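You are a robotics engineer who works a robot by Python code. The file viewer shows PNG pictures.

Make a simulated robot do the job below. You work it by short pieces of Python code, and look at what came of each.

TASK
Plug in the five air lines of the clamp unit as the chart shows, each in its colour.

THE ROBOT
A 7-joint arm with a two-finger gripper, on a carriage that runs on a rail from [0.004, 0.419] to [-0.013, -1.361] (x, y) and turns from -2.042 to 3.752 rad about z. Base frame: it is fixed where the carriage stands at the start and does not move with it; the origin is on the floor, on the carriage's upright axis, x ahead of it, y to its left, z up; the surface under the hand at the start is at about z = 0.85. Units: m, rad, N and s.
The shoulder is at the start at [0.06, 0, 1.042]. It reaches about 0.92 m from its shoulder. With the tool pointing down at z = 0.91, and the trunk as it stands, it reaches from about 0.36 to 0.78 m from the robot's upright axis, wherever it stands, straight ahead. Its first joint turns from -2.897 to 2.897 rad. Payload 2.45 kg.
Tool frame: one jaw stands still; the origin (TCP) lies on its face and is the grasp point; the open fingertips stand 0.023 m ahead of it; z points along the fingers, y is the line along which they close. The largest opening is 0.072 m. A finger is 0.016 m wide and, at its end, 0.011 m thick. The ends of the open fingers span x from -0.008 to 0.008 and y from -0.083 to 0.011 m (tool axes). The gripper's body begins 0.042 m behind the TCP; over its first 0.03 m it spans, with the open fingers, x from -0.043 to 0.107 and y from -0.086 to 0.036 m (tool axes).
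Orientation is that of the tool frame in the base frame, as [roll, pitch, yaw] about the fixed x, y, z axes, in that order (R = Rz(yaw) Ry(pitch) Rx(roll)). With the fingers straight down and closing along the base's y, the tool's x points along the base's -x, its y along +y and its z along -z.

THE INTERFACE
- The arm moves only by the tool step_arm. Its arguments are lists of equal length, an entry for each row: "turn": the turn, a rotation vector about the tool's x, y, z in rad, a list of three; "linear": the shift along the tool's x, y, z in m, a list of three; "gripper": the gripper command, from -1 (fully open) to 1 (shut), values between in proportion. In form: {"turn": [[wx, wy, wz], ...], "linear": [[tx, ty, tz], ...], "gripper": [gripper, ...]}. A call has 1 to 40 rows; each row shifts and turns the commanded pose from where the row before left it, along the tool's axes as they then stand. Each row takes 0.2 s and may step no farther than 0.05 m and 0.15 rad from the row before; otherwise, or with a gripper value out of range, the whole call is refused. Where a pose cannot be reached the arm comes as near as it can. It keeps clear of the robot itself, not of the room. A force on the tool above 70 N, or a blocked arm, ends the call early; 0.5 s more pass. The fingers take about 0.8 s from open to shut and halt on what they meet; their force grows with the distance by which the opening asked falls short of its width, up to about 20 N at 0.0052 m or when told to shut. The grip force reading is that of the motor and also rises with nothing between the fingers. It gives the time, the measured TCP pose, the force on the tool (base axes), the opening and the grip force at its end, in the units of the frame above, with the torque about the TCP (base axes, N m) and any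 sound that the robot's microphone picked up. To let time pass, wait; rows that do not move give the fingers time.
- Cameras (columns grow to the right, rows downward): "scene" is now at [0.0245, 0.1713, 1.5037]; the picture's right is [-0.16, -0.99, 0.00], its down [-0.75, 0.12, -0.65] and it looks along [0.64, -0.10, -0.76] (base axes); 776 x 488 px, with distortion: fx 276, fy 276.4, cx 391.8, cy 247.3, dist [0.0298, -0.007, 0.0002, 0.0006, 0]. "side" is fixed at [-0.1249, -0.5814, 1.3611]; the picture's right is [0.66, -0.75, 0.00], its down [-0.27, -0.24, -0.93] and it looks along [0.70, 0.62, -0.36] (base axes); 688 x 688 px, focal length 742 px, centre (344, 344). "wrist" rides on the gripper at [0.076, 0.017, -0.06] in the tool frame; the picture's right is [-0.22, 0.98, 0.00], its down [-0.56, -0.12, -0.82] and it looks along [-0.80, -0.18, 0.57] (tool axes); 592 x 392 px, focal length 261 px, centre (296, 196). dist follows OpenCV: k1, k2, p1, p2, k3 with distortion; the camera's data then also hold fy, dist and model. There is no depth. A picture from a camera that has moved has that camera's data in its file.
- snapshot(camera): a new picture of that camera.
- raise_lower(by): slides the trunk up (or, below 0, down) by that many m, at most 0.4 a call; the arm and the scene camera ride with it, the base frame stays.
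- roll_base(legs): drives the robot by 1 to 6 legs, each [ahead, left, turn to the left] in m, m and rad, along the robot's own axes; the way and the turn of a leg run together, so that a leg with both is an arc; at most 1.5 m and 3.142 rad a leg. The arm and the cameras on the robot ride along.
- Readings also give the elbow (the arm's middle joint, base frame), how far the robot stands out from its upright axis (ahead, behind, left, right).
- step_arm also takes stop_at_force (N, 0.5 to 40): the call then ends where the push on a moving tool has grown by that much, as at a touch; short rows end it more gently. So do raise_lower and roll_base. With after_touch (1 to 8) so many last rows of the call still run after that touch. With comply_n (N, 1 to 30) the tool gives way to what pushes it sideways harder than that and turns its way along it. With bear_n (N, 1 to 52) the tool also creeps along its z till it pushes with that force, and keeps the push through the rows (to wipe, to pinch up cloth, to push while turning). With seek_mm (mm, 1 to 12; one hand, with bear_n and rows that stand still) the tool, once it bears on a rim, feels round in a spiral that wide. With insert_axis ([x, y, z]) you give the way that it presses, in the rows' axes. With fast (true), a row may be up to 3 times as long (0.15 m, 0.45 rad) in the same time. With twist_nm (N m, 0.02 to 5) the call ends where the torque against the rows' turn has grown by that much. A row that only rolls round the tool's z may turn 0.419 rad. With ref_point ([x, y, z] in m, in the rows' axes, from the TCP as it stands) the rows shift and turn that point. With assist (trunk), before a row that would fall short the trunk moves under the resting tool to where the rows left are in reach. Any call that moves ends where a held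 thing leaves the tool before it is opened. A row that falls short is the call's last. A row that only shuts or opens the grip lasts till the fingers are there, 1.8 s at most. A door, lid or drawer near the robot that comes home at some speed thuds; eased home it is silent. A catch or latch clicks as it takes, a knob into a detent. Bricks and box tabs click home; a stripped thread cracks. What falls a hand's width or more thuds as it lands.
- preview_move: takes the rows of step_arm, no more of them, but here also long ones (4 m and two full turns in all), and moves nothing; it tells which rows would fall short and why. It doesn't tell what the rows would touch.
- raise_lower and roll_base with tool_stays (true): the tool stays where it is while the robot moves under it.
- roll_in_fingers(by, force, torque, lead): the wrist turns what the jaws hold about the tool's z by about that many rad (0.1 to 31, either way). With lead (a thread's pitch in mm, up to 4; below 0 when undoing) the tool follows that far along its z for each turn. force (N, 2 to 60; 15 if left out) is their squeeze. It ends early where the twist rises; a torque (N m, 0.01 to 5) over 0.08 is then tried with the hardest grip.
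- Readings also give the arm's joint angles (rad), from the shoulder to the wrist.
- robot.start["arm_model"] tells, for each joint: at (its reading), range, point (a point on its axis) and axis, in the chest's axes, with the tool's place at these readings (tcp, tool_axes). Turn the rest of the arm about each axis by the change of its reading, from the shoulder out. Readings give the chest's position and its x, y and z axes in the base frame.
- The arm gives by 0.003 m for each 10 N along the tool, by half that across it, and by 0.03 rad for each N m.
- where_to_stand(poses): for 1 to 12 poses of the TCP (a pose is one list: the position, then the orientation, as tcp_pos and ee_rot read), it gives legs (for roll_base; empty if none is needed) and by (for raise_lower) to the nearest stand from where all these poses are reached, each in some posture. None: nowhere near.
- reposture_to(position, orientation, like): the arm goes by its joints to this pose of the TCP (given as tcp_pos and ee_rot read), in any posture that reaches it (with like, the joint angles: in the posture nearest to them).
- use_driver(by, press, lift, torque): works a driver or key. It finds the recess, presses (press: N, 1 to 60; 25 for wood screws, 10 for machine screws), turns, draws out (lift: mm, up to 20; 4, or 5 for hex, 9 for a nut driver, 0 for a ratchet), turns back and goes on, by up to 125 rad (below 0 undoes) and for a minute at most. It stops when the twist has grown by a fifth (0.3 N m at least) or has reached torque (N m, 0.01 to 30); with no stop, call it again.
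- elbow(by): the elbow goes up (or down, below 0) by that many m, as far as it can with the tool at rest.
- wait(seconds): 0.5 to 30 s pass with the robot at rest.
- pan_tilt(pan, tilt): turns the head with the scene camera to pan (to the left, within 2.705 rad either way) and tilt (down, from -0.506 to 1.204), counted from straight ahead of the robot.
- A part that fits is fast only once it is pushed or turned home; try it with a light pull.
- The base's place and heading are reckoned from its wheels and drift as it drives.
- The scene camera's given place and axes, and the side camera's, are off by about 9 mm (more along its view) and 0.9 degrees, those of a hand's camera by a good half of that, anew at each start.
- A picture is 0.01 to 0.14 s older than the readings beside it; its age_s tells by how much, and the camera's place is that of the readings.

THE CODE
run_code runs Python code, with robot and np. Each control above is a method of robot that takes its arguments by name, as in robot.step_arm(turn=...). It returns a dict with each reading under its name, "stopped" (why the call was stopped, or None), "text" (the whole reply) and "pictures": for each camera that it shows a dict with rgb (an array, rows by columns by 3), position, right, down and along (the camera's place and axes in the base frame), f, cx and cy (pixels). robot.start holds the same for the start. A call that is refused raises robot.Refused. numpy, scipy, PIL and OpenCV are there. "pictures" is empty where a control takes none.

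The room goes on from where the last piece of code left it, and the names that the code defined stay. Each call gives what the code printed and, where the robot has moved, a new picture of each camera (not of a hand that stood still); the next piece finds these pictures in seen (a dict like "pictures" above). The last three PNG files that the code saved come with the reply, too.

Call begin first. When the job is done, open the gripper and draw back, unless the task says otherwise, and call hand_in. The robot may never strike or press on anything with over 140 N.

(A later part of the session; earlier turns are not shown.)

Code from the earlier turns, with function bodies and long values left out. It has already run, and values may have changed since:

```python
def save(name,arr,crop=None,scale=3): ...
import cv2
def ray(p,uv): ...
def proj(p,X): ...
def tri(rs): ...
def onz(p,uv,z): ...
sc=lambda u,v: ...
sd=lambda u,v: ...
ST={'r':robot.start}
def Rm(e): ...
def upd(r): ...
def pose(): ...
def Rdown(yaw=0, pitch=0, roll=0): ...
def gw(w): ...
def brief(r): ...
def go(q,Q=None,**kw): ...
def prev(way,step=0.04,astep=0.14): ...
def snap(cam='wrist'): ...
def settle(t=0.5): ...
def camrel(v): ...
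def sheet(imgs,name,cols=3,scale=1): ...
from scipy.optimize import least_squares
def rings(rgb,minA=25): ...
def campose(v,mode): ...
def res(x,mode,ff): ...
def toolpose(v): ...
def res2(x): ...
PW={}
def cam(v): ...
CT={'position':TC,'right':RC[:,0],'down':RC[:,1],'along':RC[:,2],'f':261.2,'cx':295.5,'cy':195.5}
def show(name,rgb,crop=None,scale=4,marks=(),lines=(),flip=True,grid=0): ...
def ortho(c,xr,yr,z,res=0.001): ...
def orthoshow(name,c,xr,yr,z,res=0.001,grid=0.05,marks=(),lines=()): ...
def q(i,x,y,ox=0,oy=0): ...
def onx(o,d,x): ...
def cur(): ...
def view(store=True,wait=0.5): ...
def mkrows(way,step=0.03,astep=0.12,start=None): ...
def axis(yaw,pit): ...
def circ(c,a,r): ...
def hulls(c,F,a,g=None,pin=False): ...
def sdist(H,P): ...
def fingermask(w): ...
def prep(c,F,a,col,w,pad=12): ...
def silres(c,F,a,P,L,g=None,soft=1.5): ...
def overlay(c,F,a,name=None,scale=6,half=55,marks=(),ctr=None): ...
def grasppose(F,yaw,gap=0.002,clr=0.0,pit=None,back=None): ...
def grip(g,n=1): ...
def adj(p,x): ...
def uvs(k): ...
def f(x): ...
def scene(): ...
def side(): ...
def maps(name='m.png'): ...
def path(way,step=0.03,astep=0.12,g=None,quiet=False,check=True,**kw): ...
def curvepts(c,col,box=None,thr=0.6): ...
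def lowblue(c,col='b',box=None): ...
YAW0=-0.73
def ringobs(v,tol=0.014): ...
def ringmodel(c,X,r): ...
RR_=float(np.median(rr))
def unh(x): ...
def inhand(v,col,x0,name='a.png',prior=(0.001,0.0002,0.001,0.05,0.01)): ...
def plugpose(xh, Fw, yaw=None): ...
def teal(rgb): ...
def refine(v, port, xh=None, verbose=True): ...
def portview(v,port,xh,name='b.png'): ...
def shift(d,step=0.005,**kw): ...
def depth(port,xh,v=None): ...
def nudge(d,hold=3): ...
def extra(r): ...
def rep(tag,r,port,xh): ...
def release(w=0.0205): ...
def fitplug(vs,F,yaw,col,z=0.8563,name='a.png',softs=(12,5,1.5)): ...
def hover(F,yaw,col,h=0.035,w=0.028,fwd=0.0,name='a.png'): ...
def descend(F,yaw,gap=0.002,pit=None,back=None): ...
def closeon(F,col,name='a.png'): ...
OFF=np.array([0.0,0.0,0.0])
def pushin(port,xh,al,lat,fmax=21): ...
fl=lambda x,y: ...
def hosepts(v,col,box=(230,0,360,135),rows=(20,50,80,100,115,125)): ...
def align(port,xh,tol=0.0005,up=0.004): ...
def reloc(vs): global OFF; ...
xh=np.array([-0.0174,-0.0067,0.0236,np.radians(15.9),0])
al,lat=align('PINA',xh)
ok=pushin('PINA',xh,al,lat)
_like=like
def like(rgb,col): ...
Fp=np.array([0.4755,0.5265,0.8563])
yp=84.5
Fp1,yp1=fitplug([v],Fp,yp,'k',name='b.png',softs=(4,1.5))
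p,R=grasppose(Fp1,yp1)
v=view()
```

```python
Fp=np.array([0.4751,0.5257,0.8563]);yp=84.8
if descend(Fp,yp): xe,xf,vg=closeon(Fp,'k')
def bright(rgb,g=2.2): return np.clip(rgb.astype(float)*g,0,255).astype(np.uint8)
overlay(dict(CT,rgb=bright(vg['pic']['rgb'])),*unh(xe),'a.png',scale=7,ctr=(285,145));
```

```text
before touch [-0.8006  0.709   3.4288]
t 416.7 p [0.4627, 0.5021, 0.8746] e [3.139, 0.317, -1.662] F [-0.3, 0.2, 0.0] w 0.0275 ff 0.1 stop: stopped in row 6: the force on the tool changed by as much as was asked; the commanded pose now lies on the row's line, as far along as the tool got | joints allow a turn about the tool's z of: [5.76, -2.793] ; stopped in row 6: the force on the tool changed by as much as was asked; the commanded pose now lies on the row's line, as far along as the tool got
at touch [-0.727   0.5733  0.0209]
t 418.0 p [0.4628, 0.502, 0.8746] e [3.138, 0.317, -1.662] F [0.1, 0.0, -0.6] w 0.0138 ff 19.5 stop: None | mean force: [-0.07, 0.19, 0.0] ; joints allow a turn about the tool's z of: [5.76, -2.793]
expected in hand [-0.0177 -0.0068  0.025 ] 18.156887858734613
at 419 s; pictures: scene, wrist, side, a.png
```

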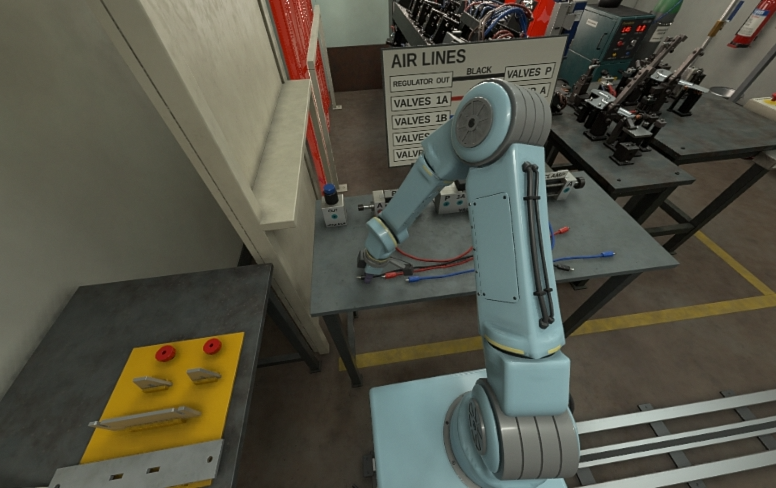

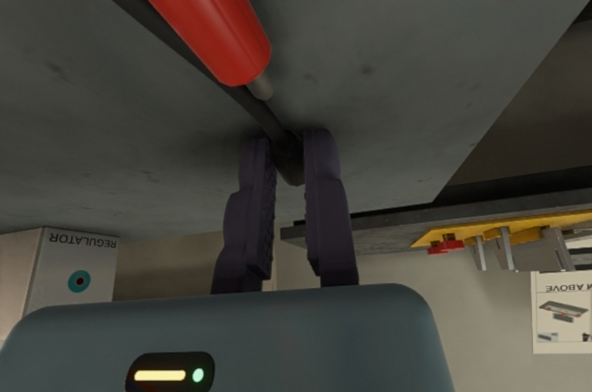

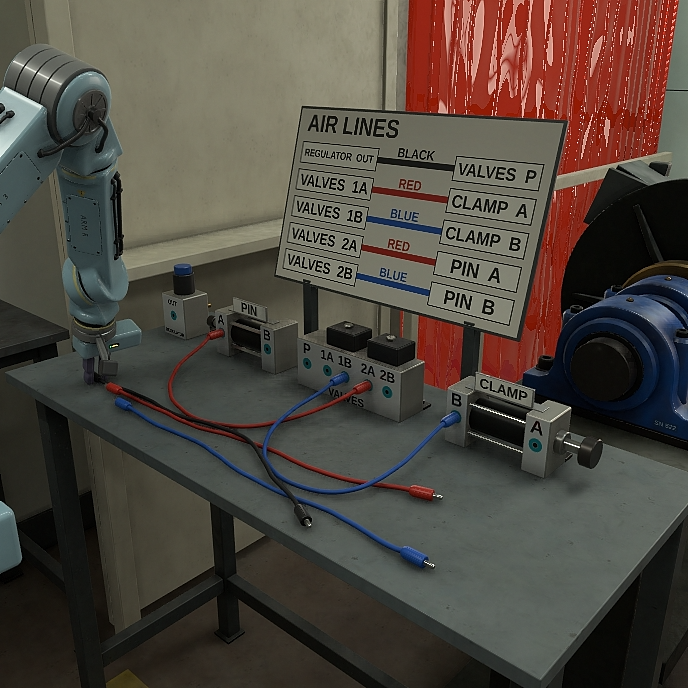

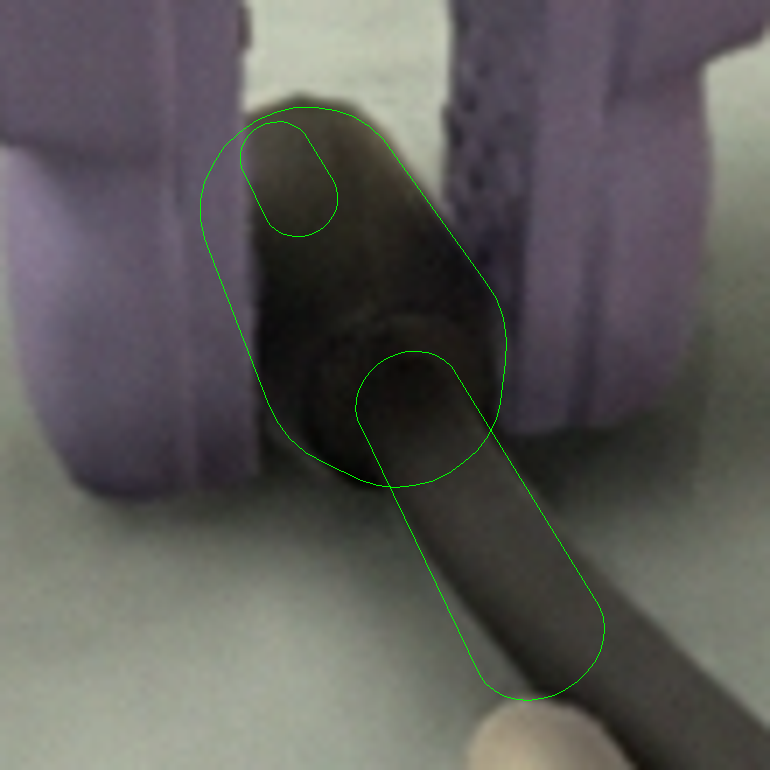

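```python
xh=np.array([-0.0177,-0.0067,0.0247,np.radians(18.1),0]);vgk=vg
p,R=cur()
path([(p+[0,-0.003,0.03],R),([0.47,0.47,1.0],Rdown(80,22)),([0.49,0.33,1.2],Rdown(60,35))],step=0.012,quiet=True)
r=upd(robot.raise_lower(by=0.05));brief(r)
path([([0.50,0.17,1.36],Rdown(45,45))],step=0.01);v=view()
a=scene();b=side()
show('b.png',b['rgb'],(180,380,380,550),5,flip=False,grid=20)
```

```text
t 426.8 p [0.4886, 0.33, 1.2502] e [-3.139, 0.609, -2.093] F [0.5, -0.4, 0.2] w 0.0138 ff 20.0 stop: None | 
t 431.6 p [0.5026, 0.1705, 1.3607] e [-3.133, 0.783, -2.351] F [0.1, 0.2, -0.7] w 0.0138 ff 20.6 stop: None | joints allow a turn about the tool's z of: [4.887, -2.094]
at 433 s; pictures: scene, wrist, side, b.png
```

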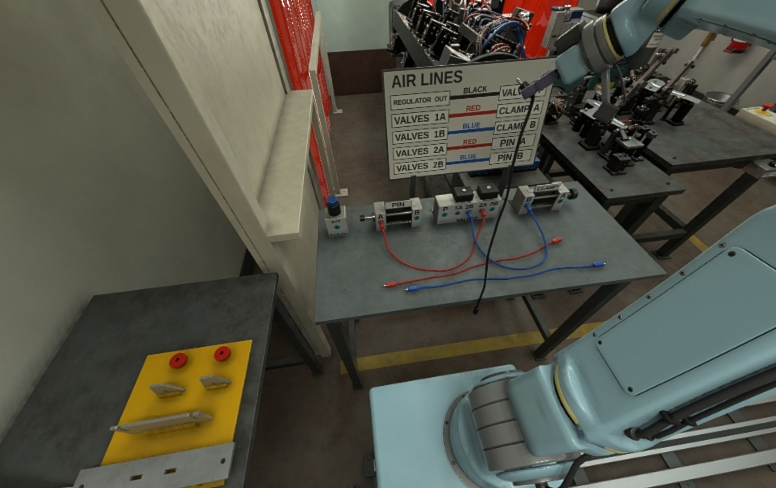

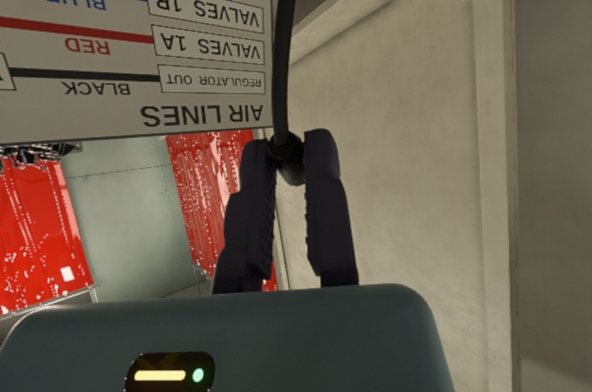

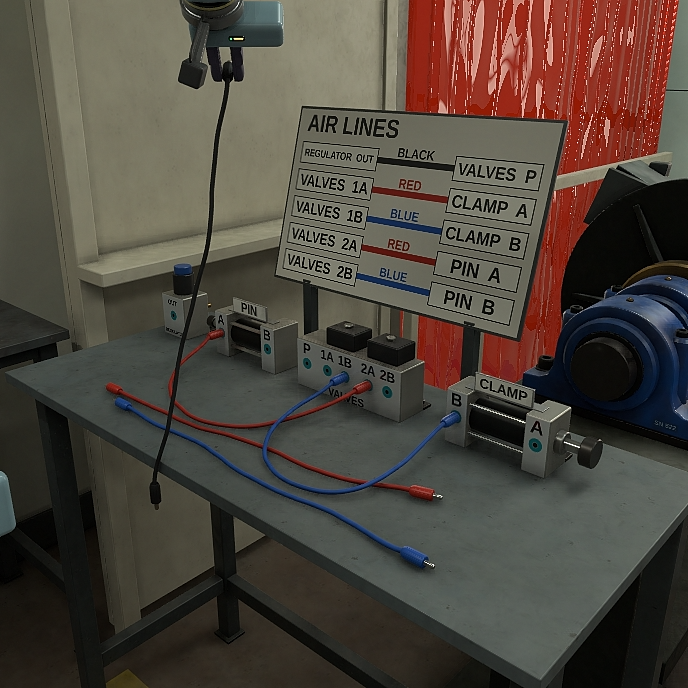

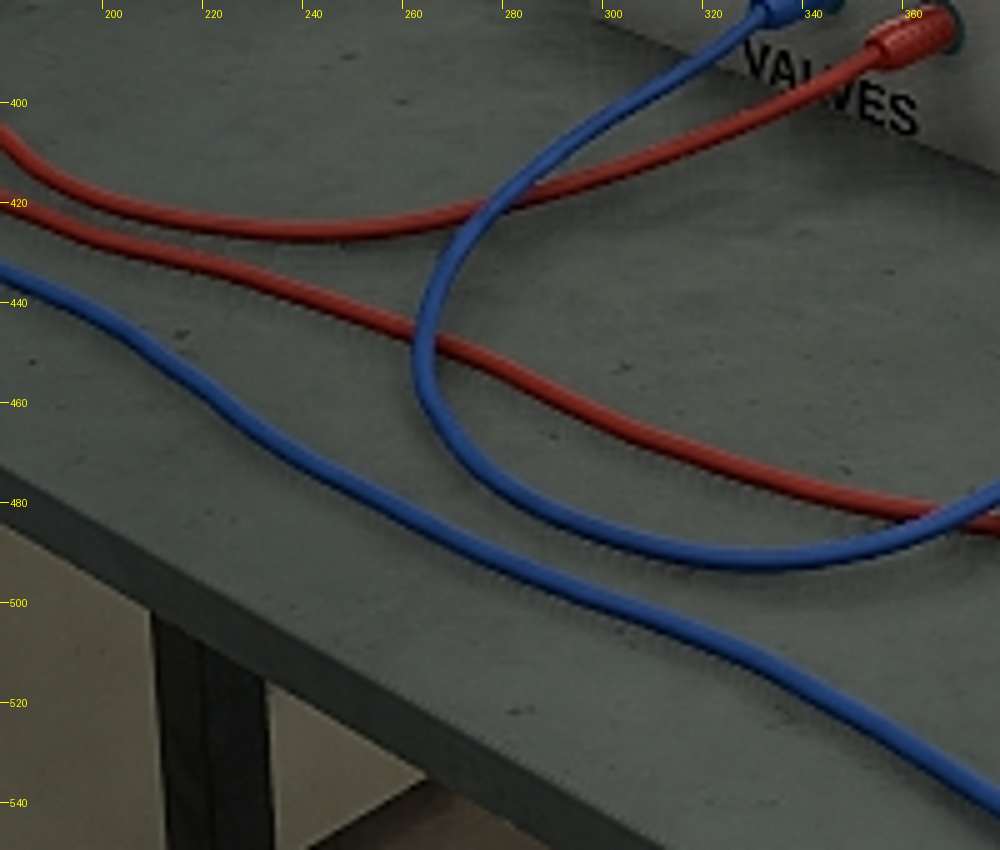

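```python
print(tri([ray(a,(476.5,309.5)),ray(b,(155,493))]),ST['r']['elbow'],ST['r']['joint angles'])
for way in ([([0.44,0.17,1.37],Rdown(45,45)),([0.44,0.17,1.455],Rdown(45,45))],[([0.44,0.17,1.37],Rdown(20,45)),([0.44,0.17,1.455],Rdown(20,45)),([0.60,0.24,1.455],Rdown(20,45))]): prev(way)
```

```text
(array([0.3721, 0.199 , 0.804 ]), [np.float64(0.00013852232630064636), np.float64(0.0001385223263007746)]) [0.0981, 0.1676, 1.4699] [1.592, 0.351, 1.356, 1.541, -0.014, 1.361, -1.58]
every row is in reach
every row is in reach
at 433 s; pictures: scene, wrist, side
```

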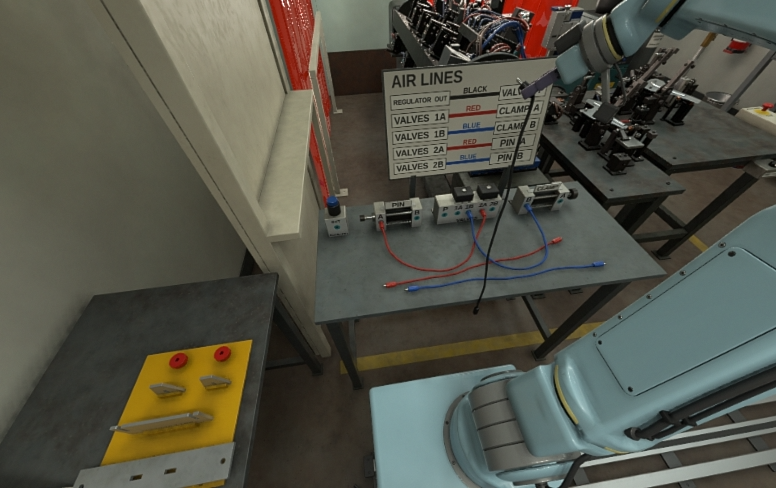

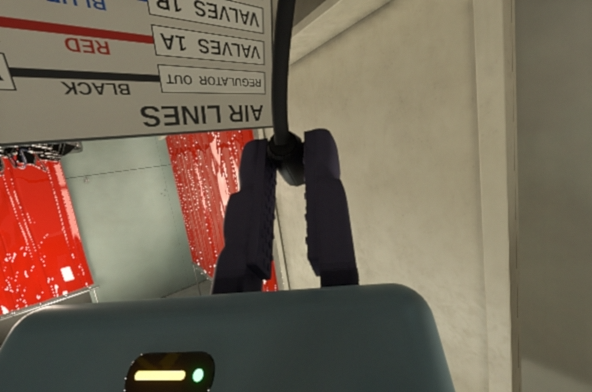

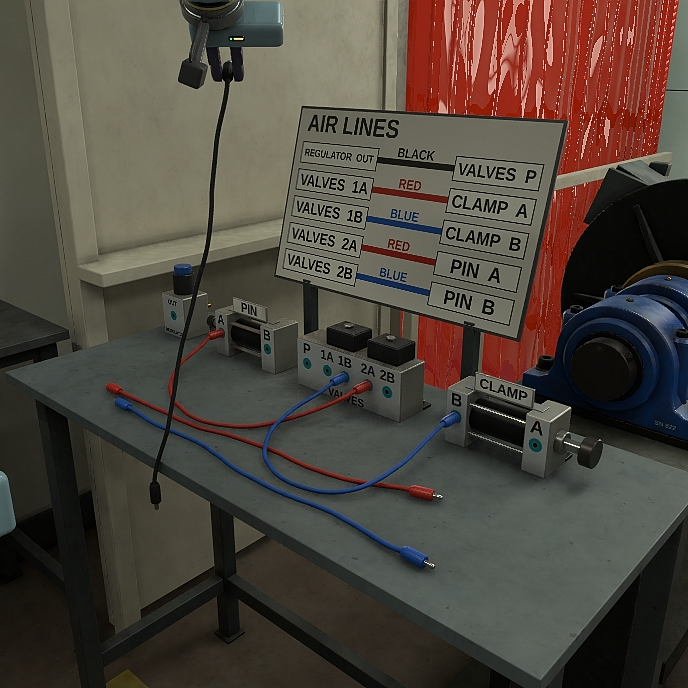

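```python
path([([0.385,0.19,1.365],Rdown(30,45)),([0.385,0.19,1.485],Rdown(20,45))],step=0.006);settle(2)
a=scene();b=side()
show('a.png',b['rgb'],(100,380,300,550),4,flip=False,grid=20)
print(ST['r']['elbow'],ST['r']['joint angles'])
prev([([0.585,0.24,1.485],Rdown(10,45))])
```

```text
t 441.6 p [0.3836, 0.1892, 1.485] e [3.139, 0.785, -2.794] F [0.0, -0.3, -0.9] w 0.0138 ff 20.1 stop: None | joints allow a turn about the tool's z of: [4.189, -2.618]
[-0.0239, 0.2014, 1.473] [2.414, 0.424, 2.33, 1.52, -0.365, 1.435, -0.911]
every row is in reach
at 444 s; pictures: scene, wrist, side, a.png
```

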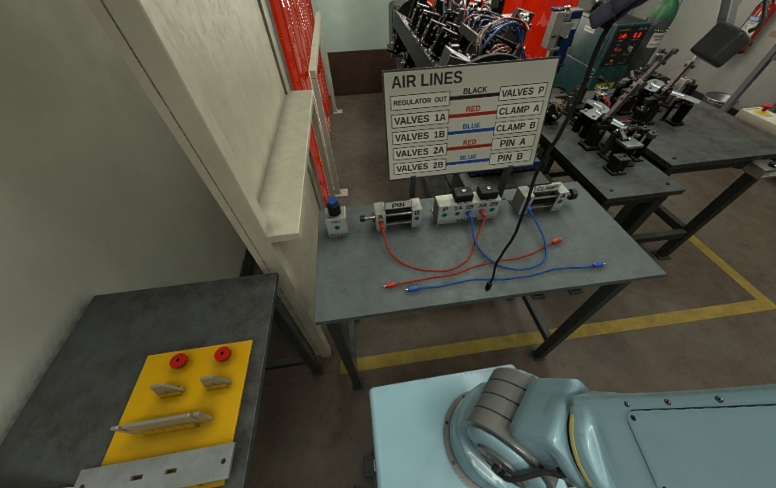

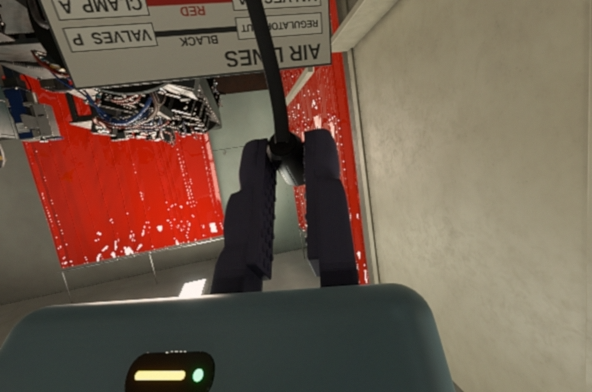

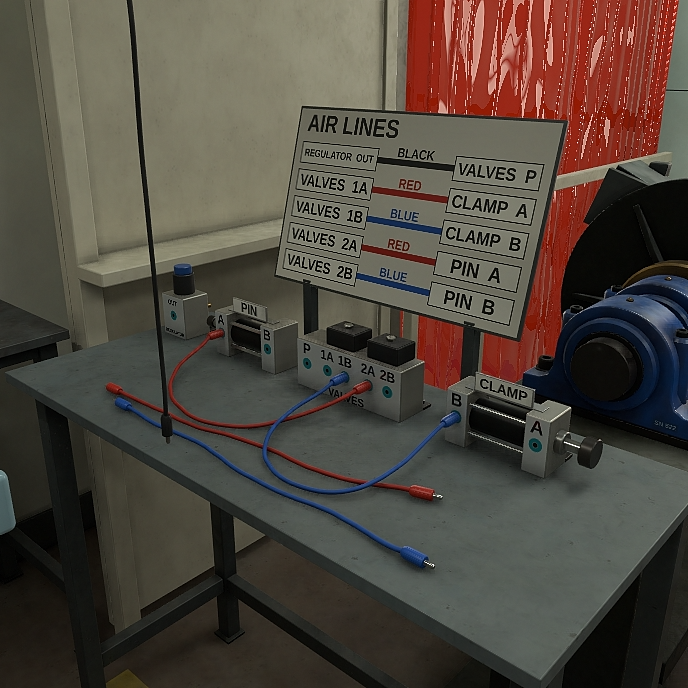

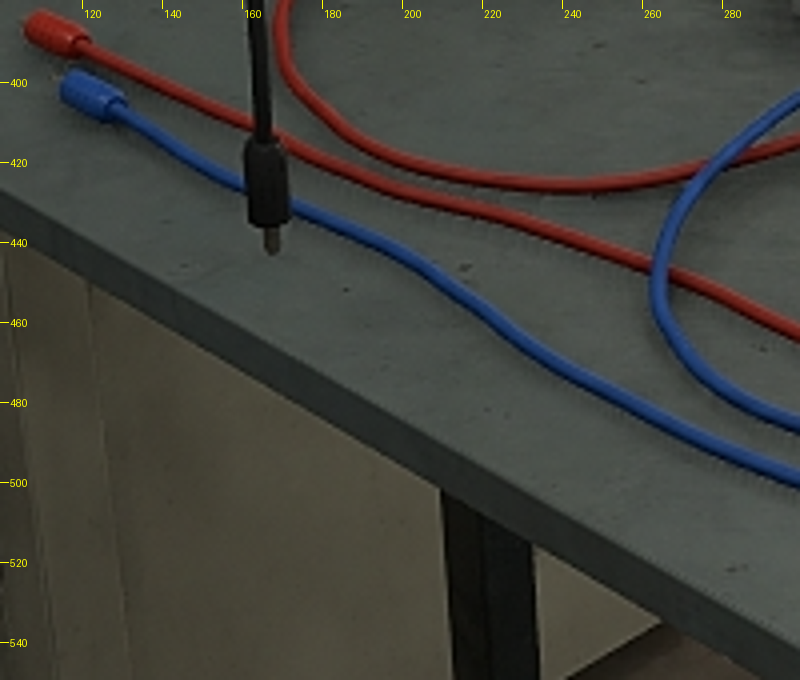

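```python
path([([0.595,0.255,1.485],Rdown(20,45))],step=0.0055);settle(8)
a=scene();b=side()
show('a.png',b['rgb'],(180,320,320,440),5,flip=False,grid=10)
show('b.png',a['rgb'],(380,200,500,300),6,flip=False,grid=10)
print(ST['r']['elbow'],ST['r']['joint angles'])
```

```text
t 452.9 p [0.5949, 0.2504, 1.4847] e [3.132, 0.788, -2.809] F [0.9, -0.2, -1.1] w 0.0138 ff 19.8 stop: None | joints allow a turn about the tool's z of: [5.061, -1.745]
[0.2254, 0.3585, 1.4596] [2.676, -0.393, 1.895, 1.04, 0.49, 1.735, -1.395]
at 461 s; pictures: scene, wrist, side, a.png, b.png
```

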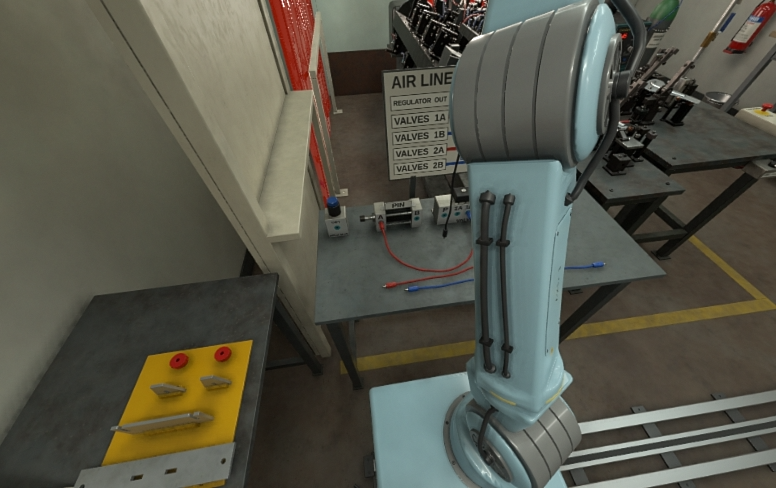

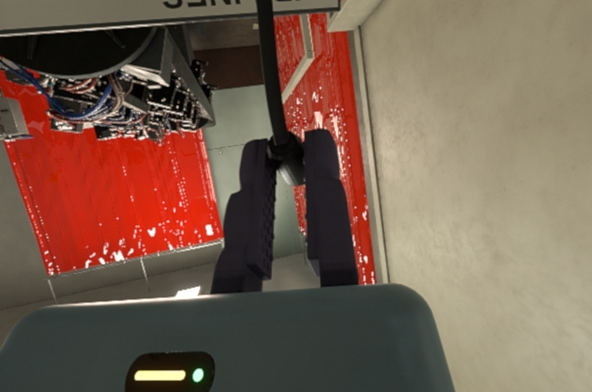

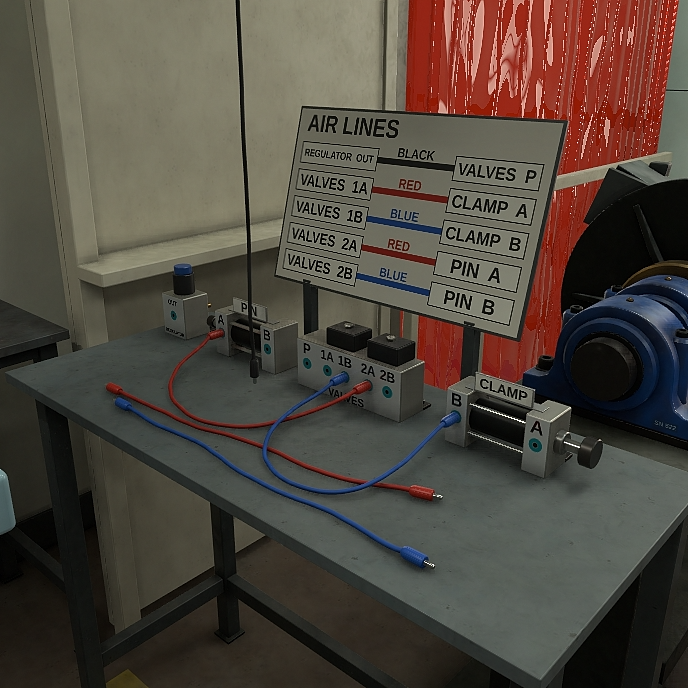

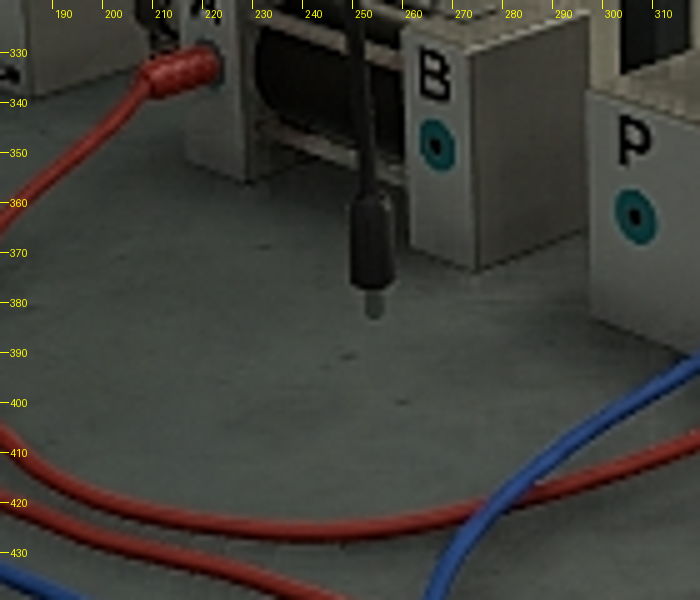

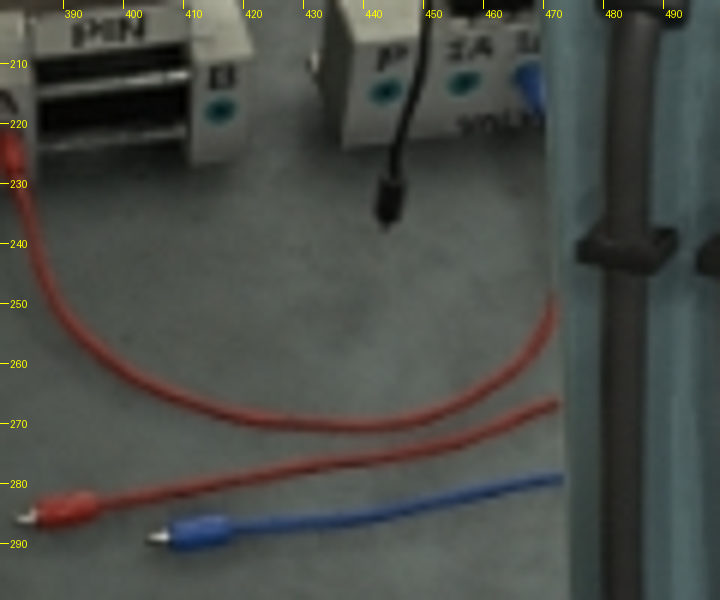

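```python
print(tri([ray(a,(443.8,237.8)),ray(b,(254.3,383.3))]))
way=[([0.60,0.25,1.455],Rdown(25,45)),([0.61,0.32,1.39],Rdown(35,42)),([0.61,0.44,1.27],Rdown(45,35)),([0.60,0.56,1.10],Rdown(35,25)),([0.62,0.58,0.96],Rdown(0,18))]
prev(way);prev(way+[plugpose(xh,PW['OUT'])])
```

```text
(array([0.5997, 0.2433, 0.8808]), [np.float64(0.0004908041458528265), np.float64(0.0004908041458528423)])
every row is in reach
every row is in reach
at 461 s; pictures: scene, wrist, side
```

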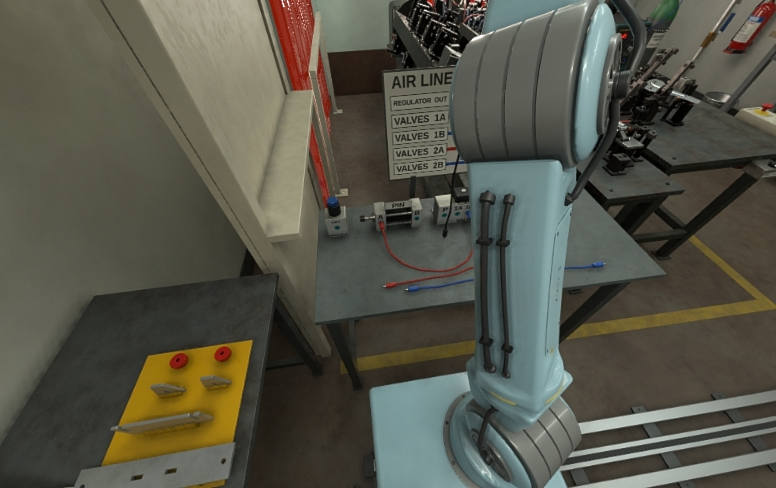

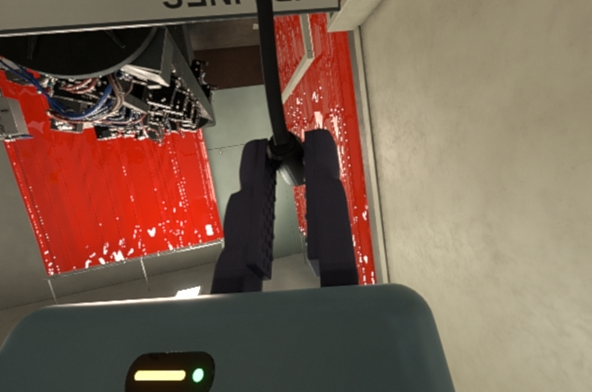

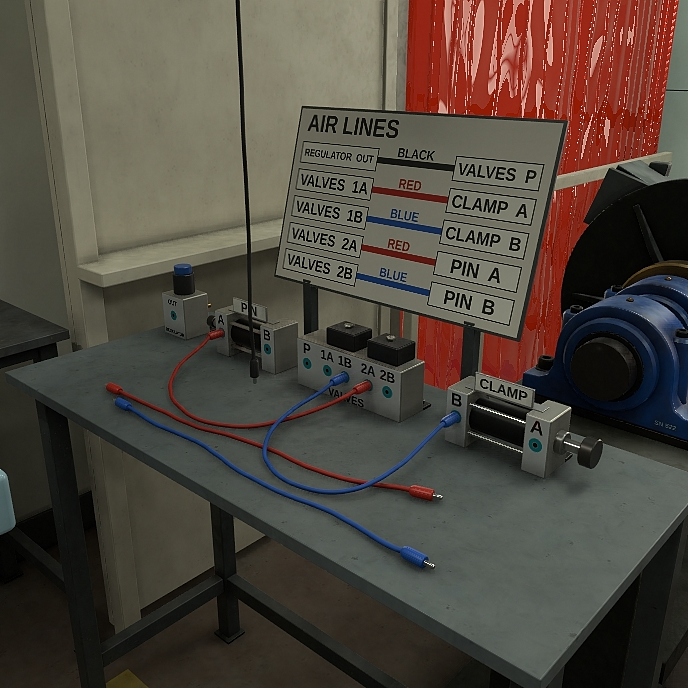

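```python
path([([0.603,0.205,1.475],Rdown(25,45))],step=0.003,quiet=True);settle(3)
path([([0.603,0.205,1.452],Rdown(25,45)),([0.603,0.26,1.425],Rdown(30,44)),([0.60,0.33,1.38],Rdown(35,42)),([0.595,0.44,1.28],Rdown(45,35))],step=0.008);settle(1)
print(ST['r']['elbow'],ST['r']['joint angles'])
maps()
```

```text
t 477.2 p [0.595, 0.4399, 1.2806] e [-3.133, 0.61, -2.347] F [-0.2, 1.2, -0.1] w 0.0138 ff 19.8 stop: None | joints allow a turn about the tool's z of: [5.585, -1.571]
[0.2213, 0.4994, 1.4203] [2.138, -0.614, 1.684, 1.578, 0.735, 1.593, -1.834]
at 478 s; pictures: scene, wrist, side, m.png
```

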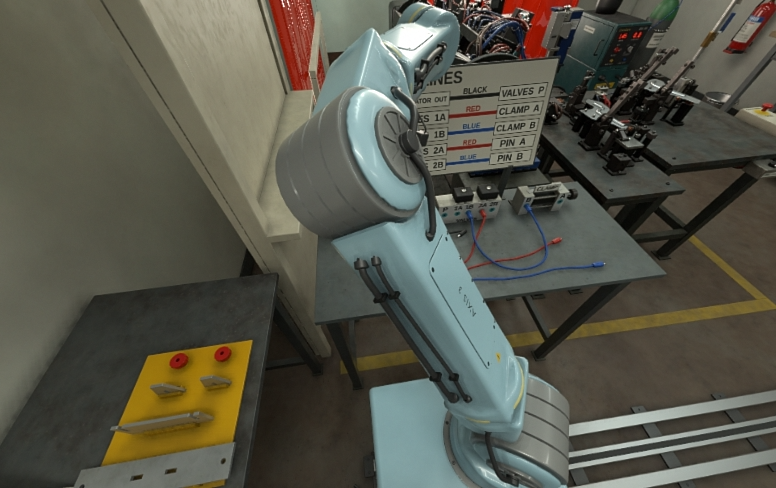

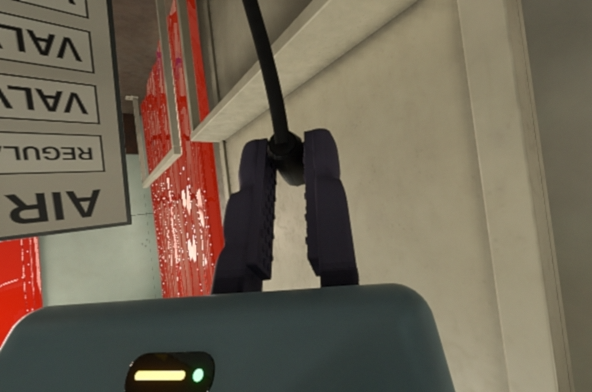

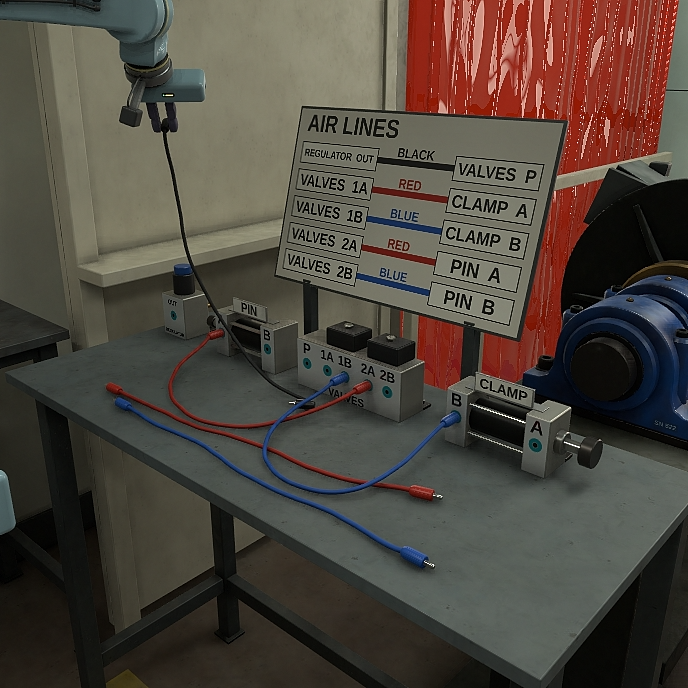

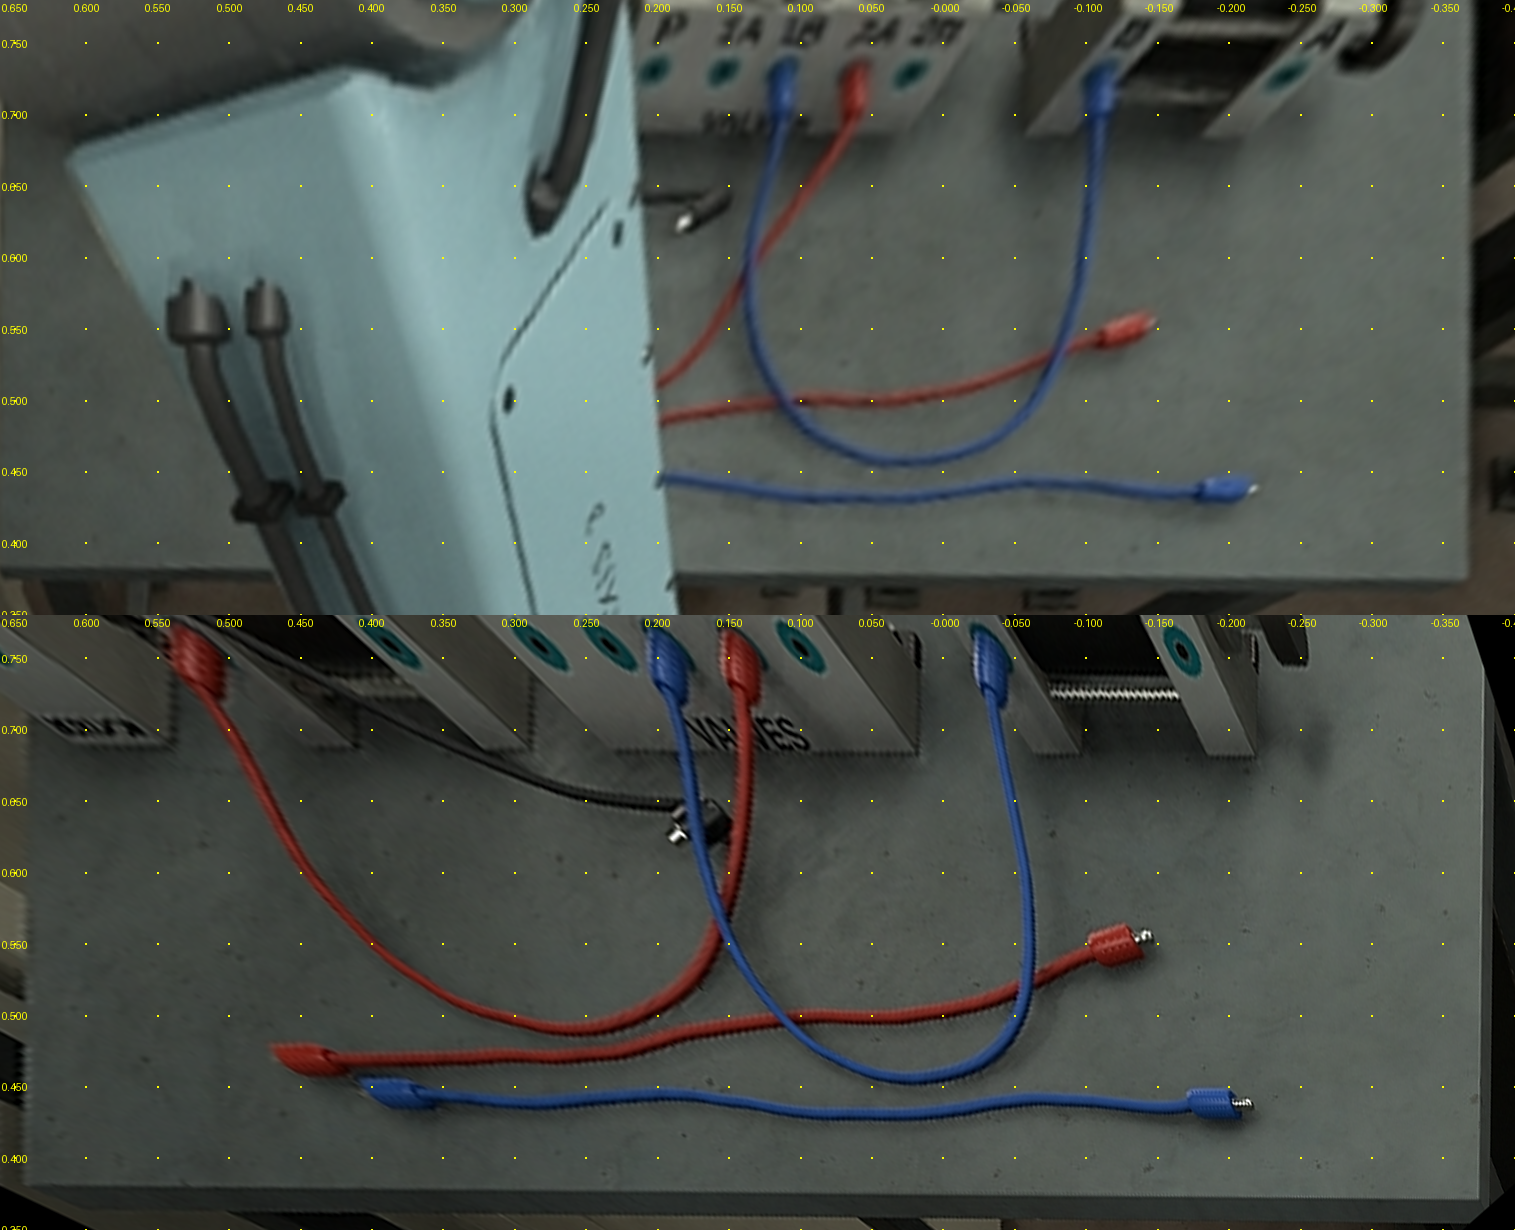

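```python
r=upd(robot.elbow(by=0.08));print(r['elbow'],r['joint angles']);view()
path([([0.52,0.50,1.28],Rdown(50,35)),([0.48,0.555,1.28],Rdown(50,35))],step=0.005);settle(1)
print(ST['r']['elbow'],ST['r']['joint angles'])
maps()
```

```text
[0.2008, 0.4081, 1.4617] [2.372, -0.351, 2.241, 1.578, 0.513, 1.218, -1.506]
t 487.7 p [0.4795, 0.557, 1.2806] e [3.139, 0.608, -2.272] F [-0.5, 0.2, -0.3] w 0.0138 ff 20.0 stop: None | joints allow a turn about the tool's z of: [5.585, -1.92]
[0.104, 0.3844, 1.494] [1.679, -0.147, 1.986, 1.819, 0.363, 0.934, -1.098]
at 489 s; pictures: scene, wrist, side, m.png
```

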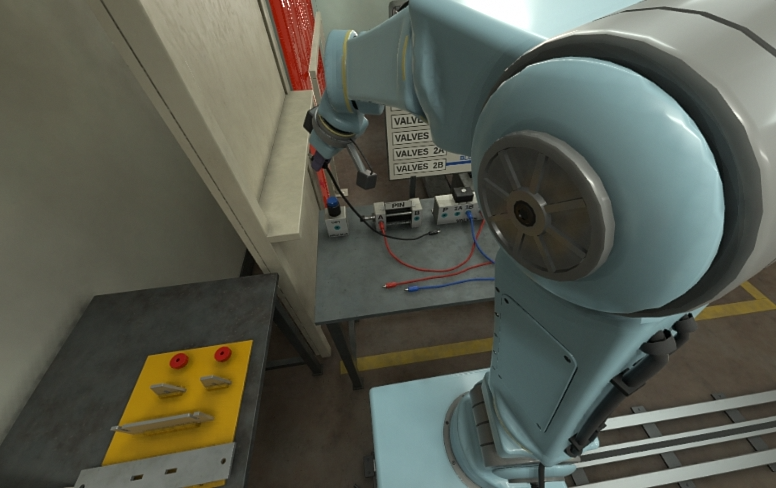

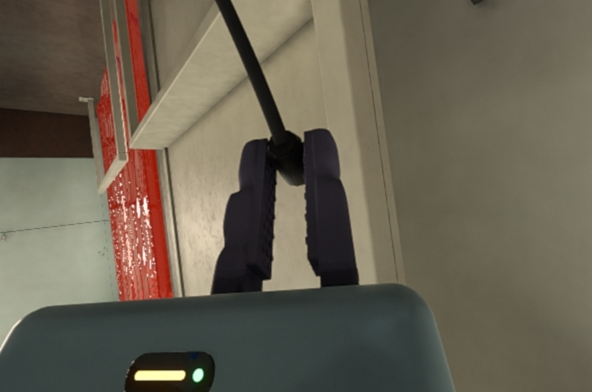

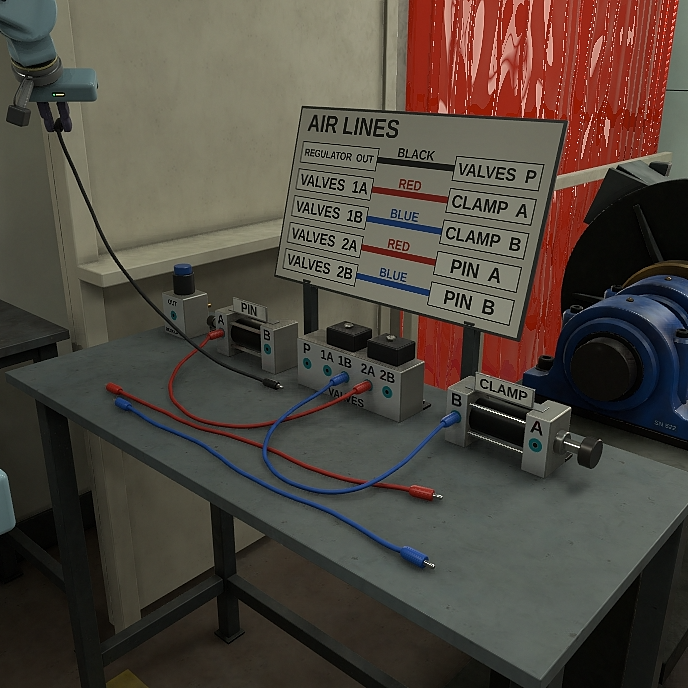

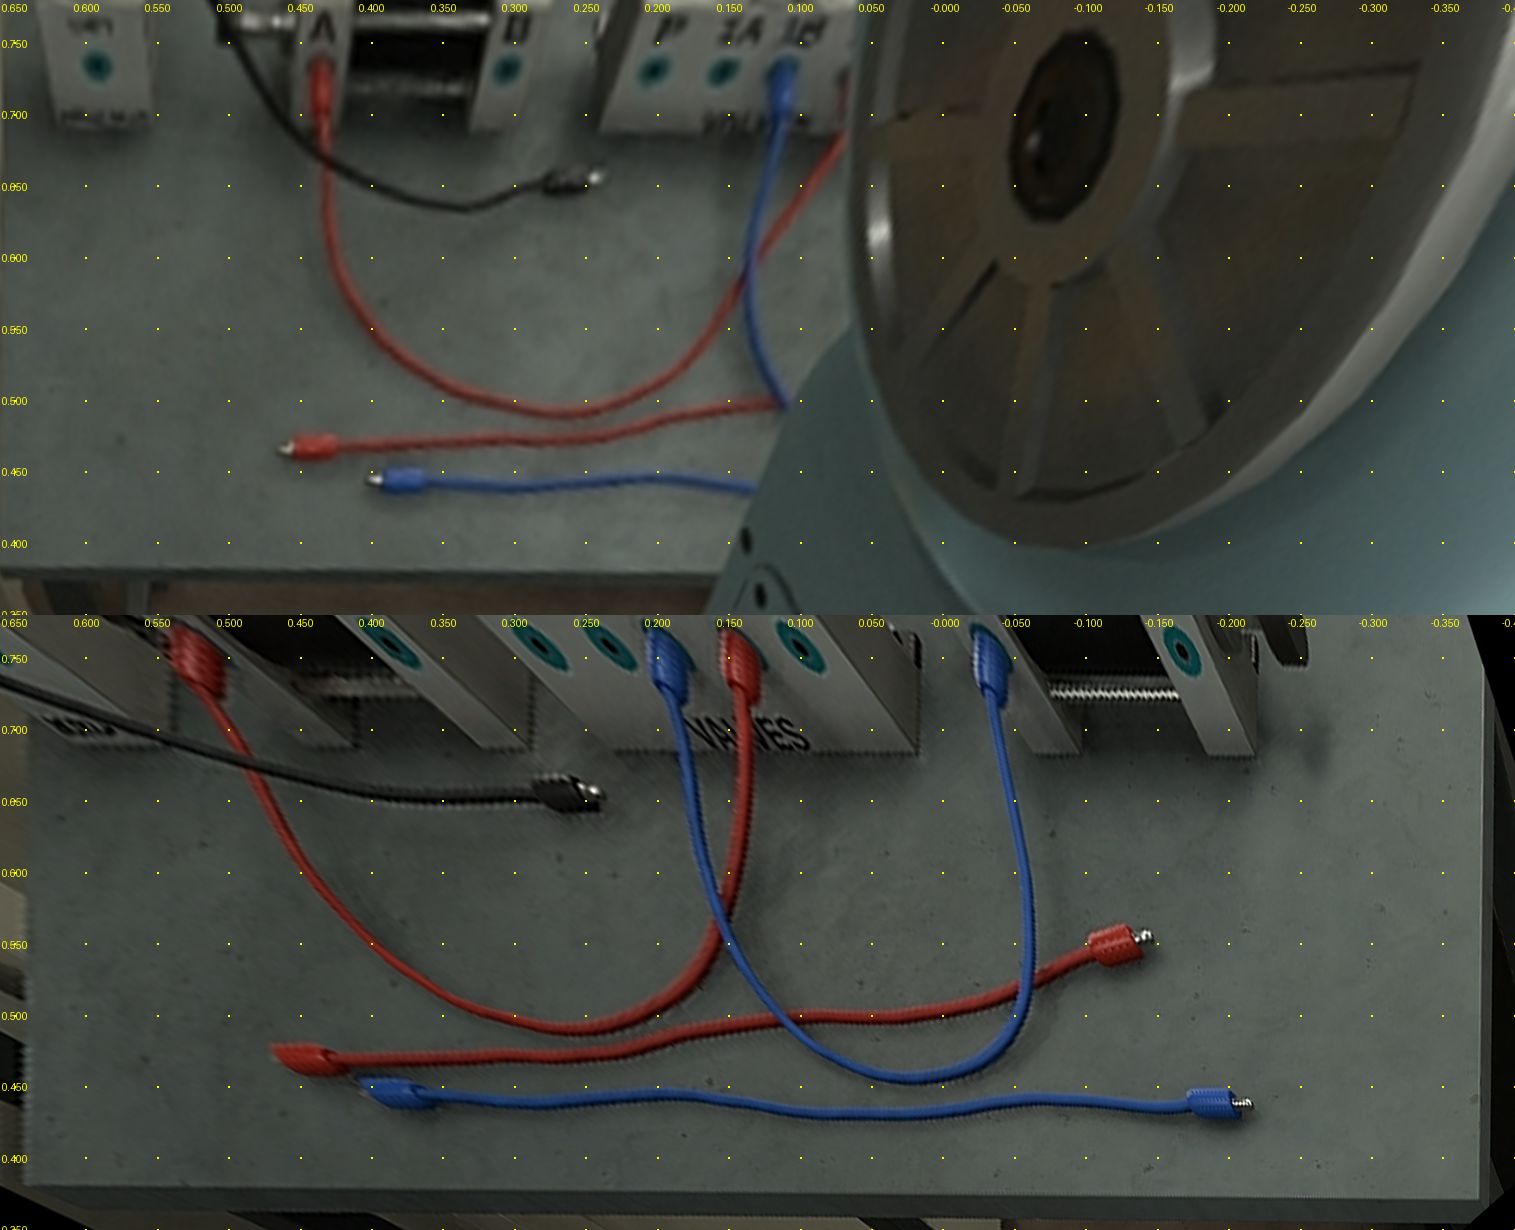

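```python
path([([0.56,0.42,1.325],Rdown(35,40)),([0.54,0.24,1.365],Rdown(25,45))],step=0.008,quiet=True);view();print(ST['r']['elbow'],ST['r']['joint angles'])
path([([0.45,0.175,1.375],Rdown(25,45))],step=0.004);settle(1)
print(ST['r']['elbow'],ST['r']['joint angles'])
maps()
```

```text
[0.1331, 0.3369, 1.4919] [2.354, -0.129, 1.871, 1.651, 0.506, 1.229, -1.518]
t 505.8 p [0.4533, 0.1749, 1.3744] e [3.134, 0.784, -2.713] F [-0.7, -0.1, 0.1] w 0.0138 ff 19.7 stop: None | joints allow a turn about the tool's z of: [4.363, -2.618]
[0.0329, 0.2397, 1.4917] [2.37, 0.223, 1.997, 1.738, 0.12, 1.161, -1.316]
at 507 s; pictures: scene, wrist, side, m.png
```

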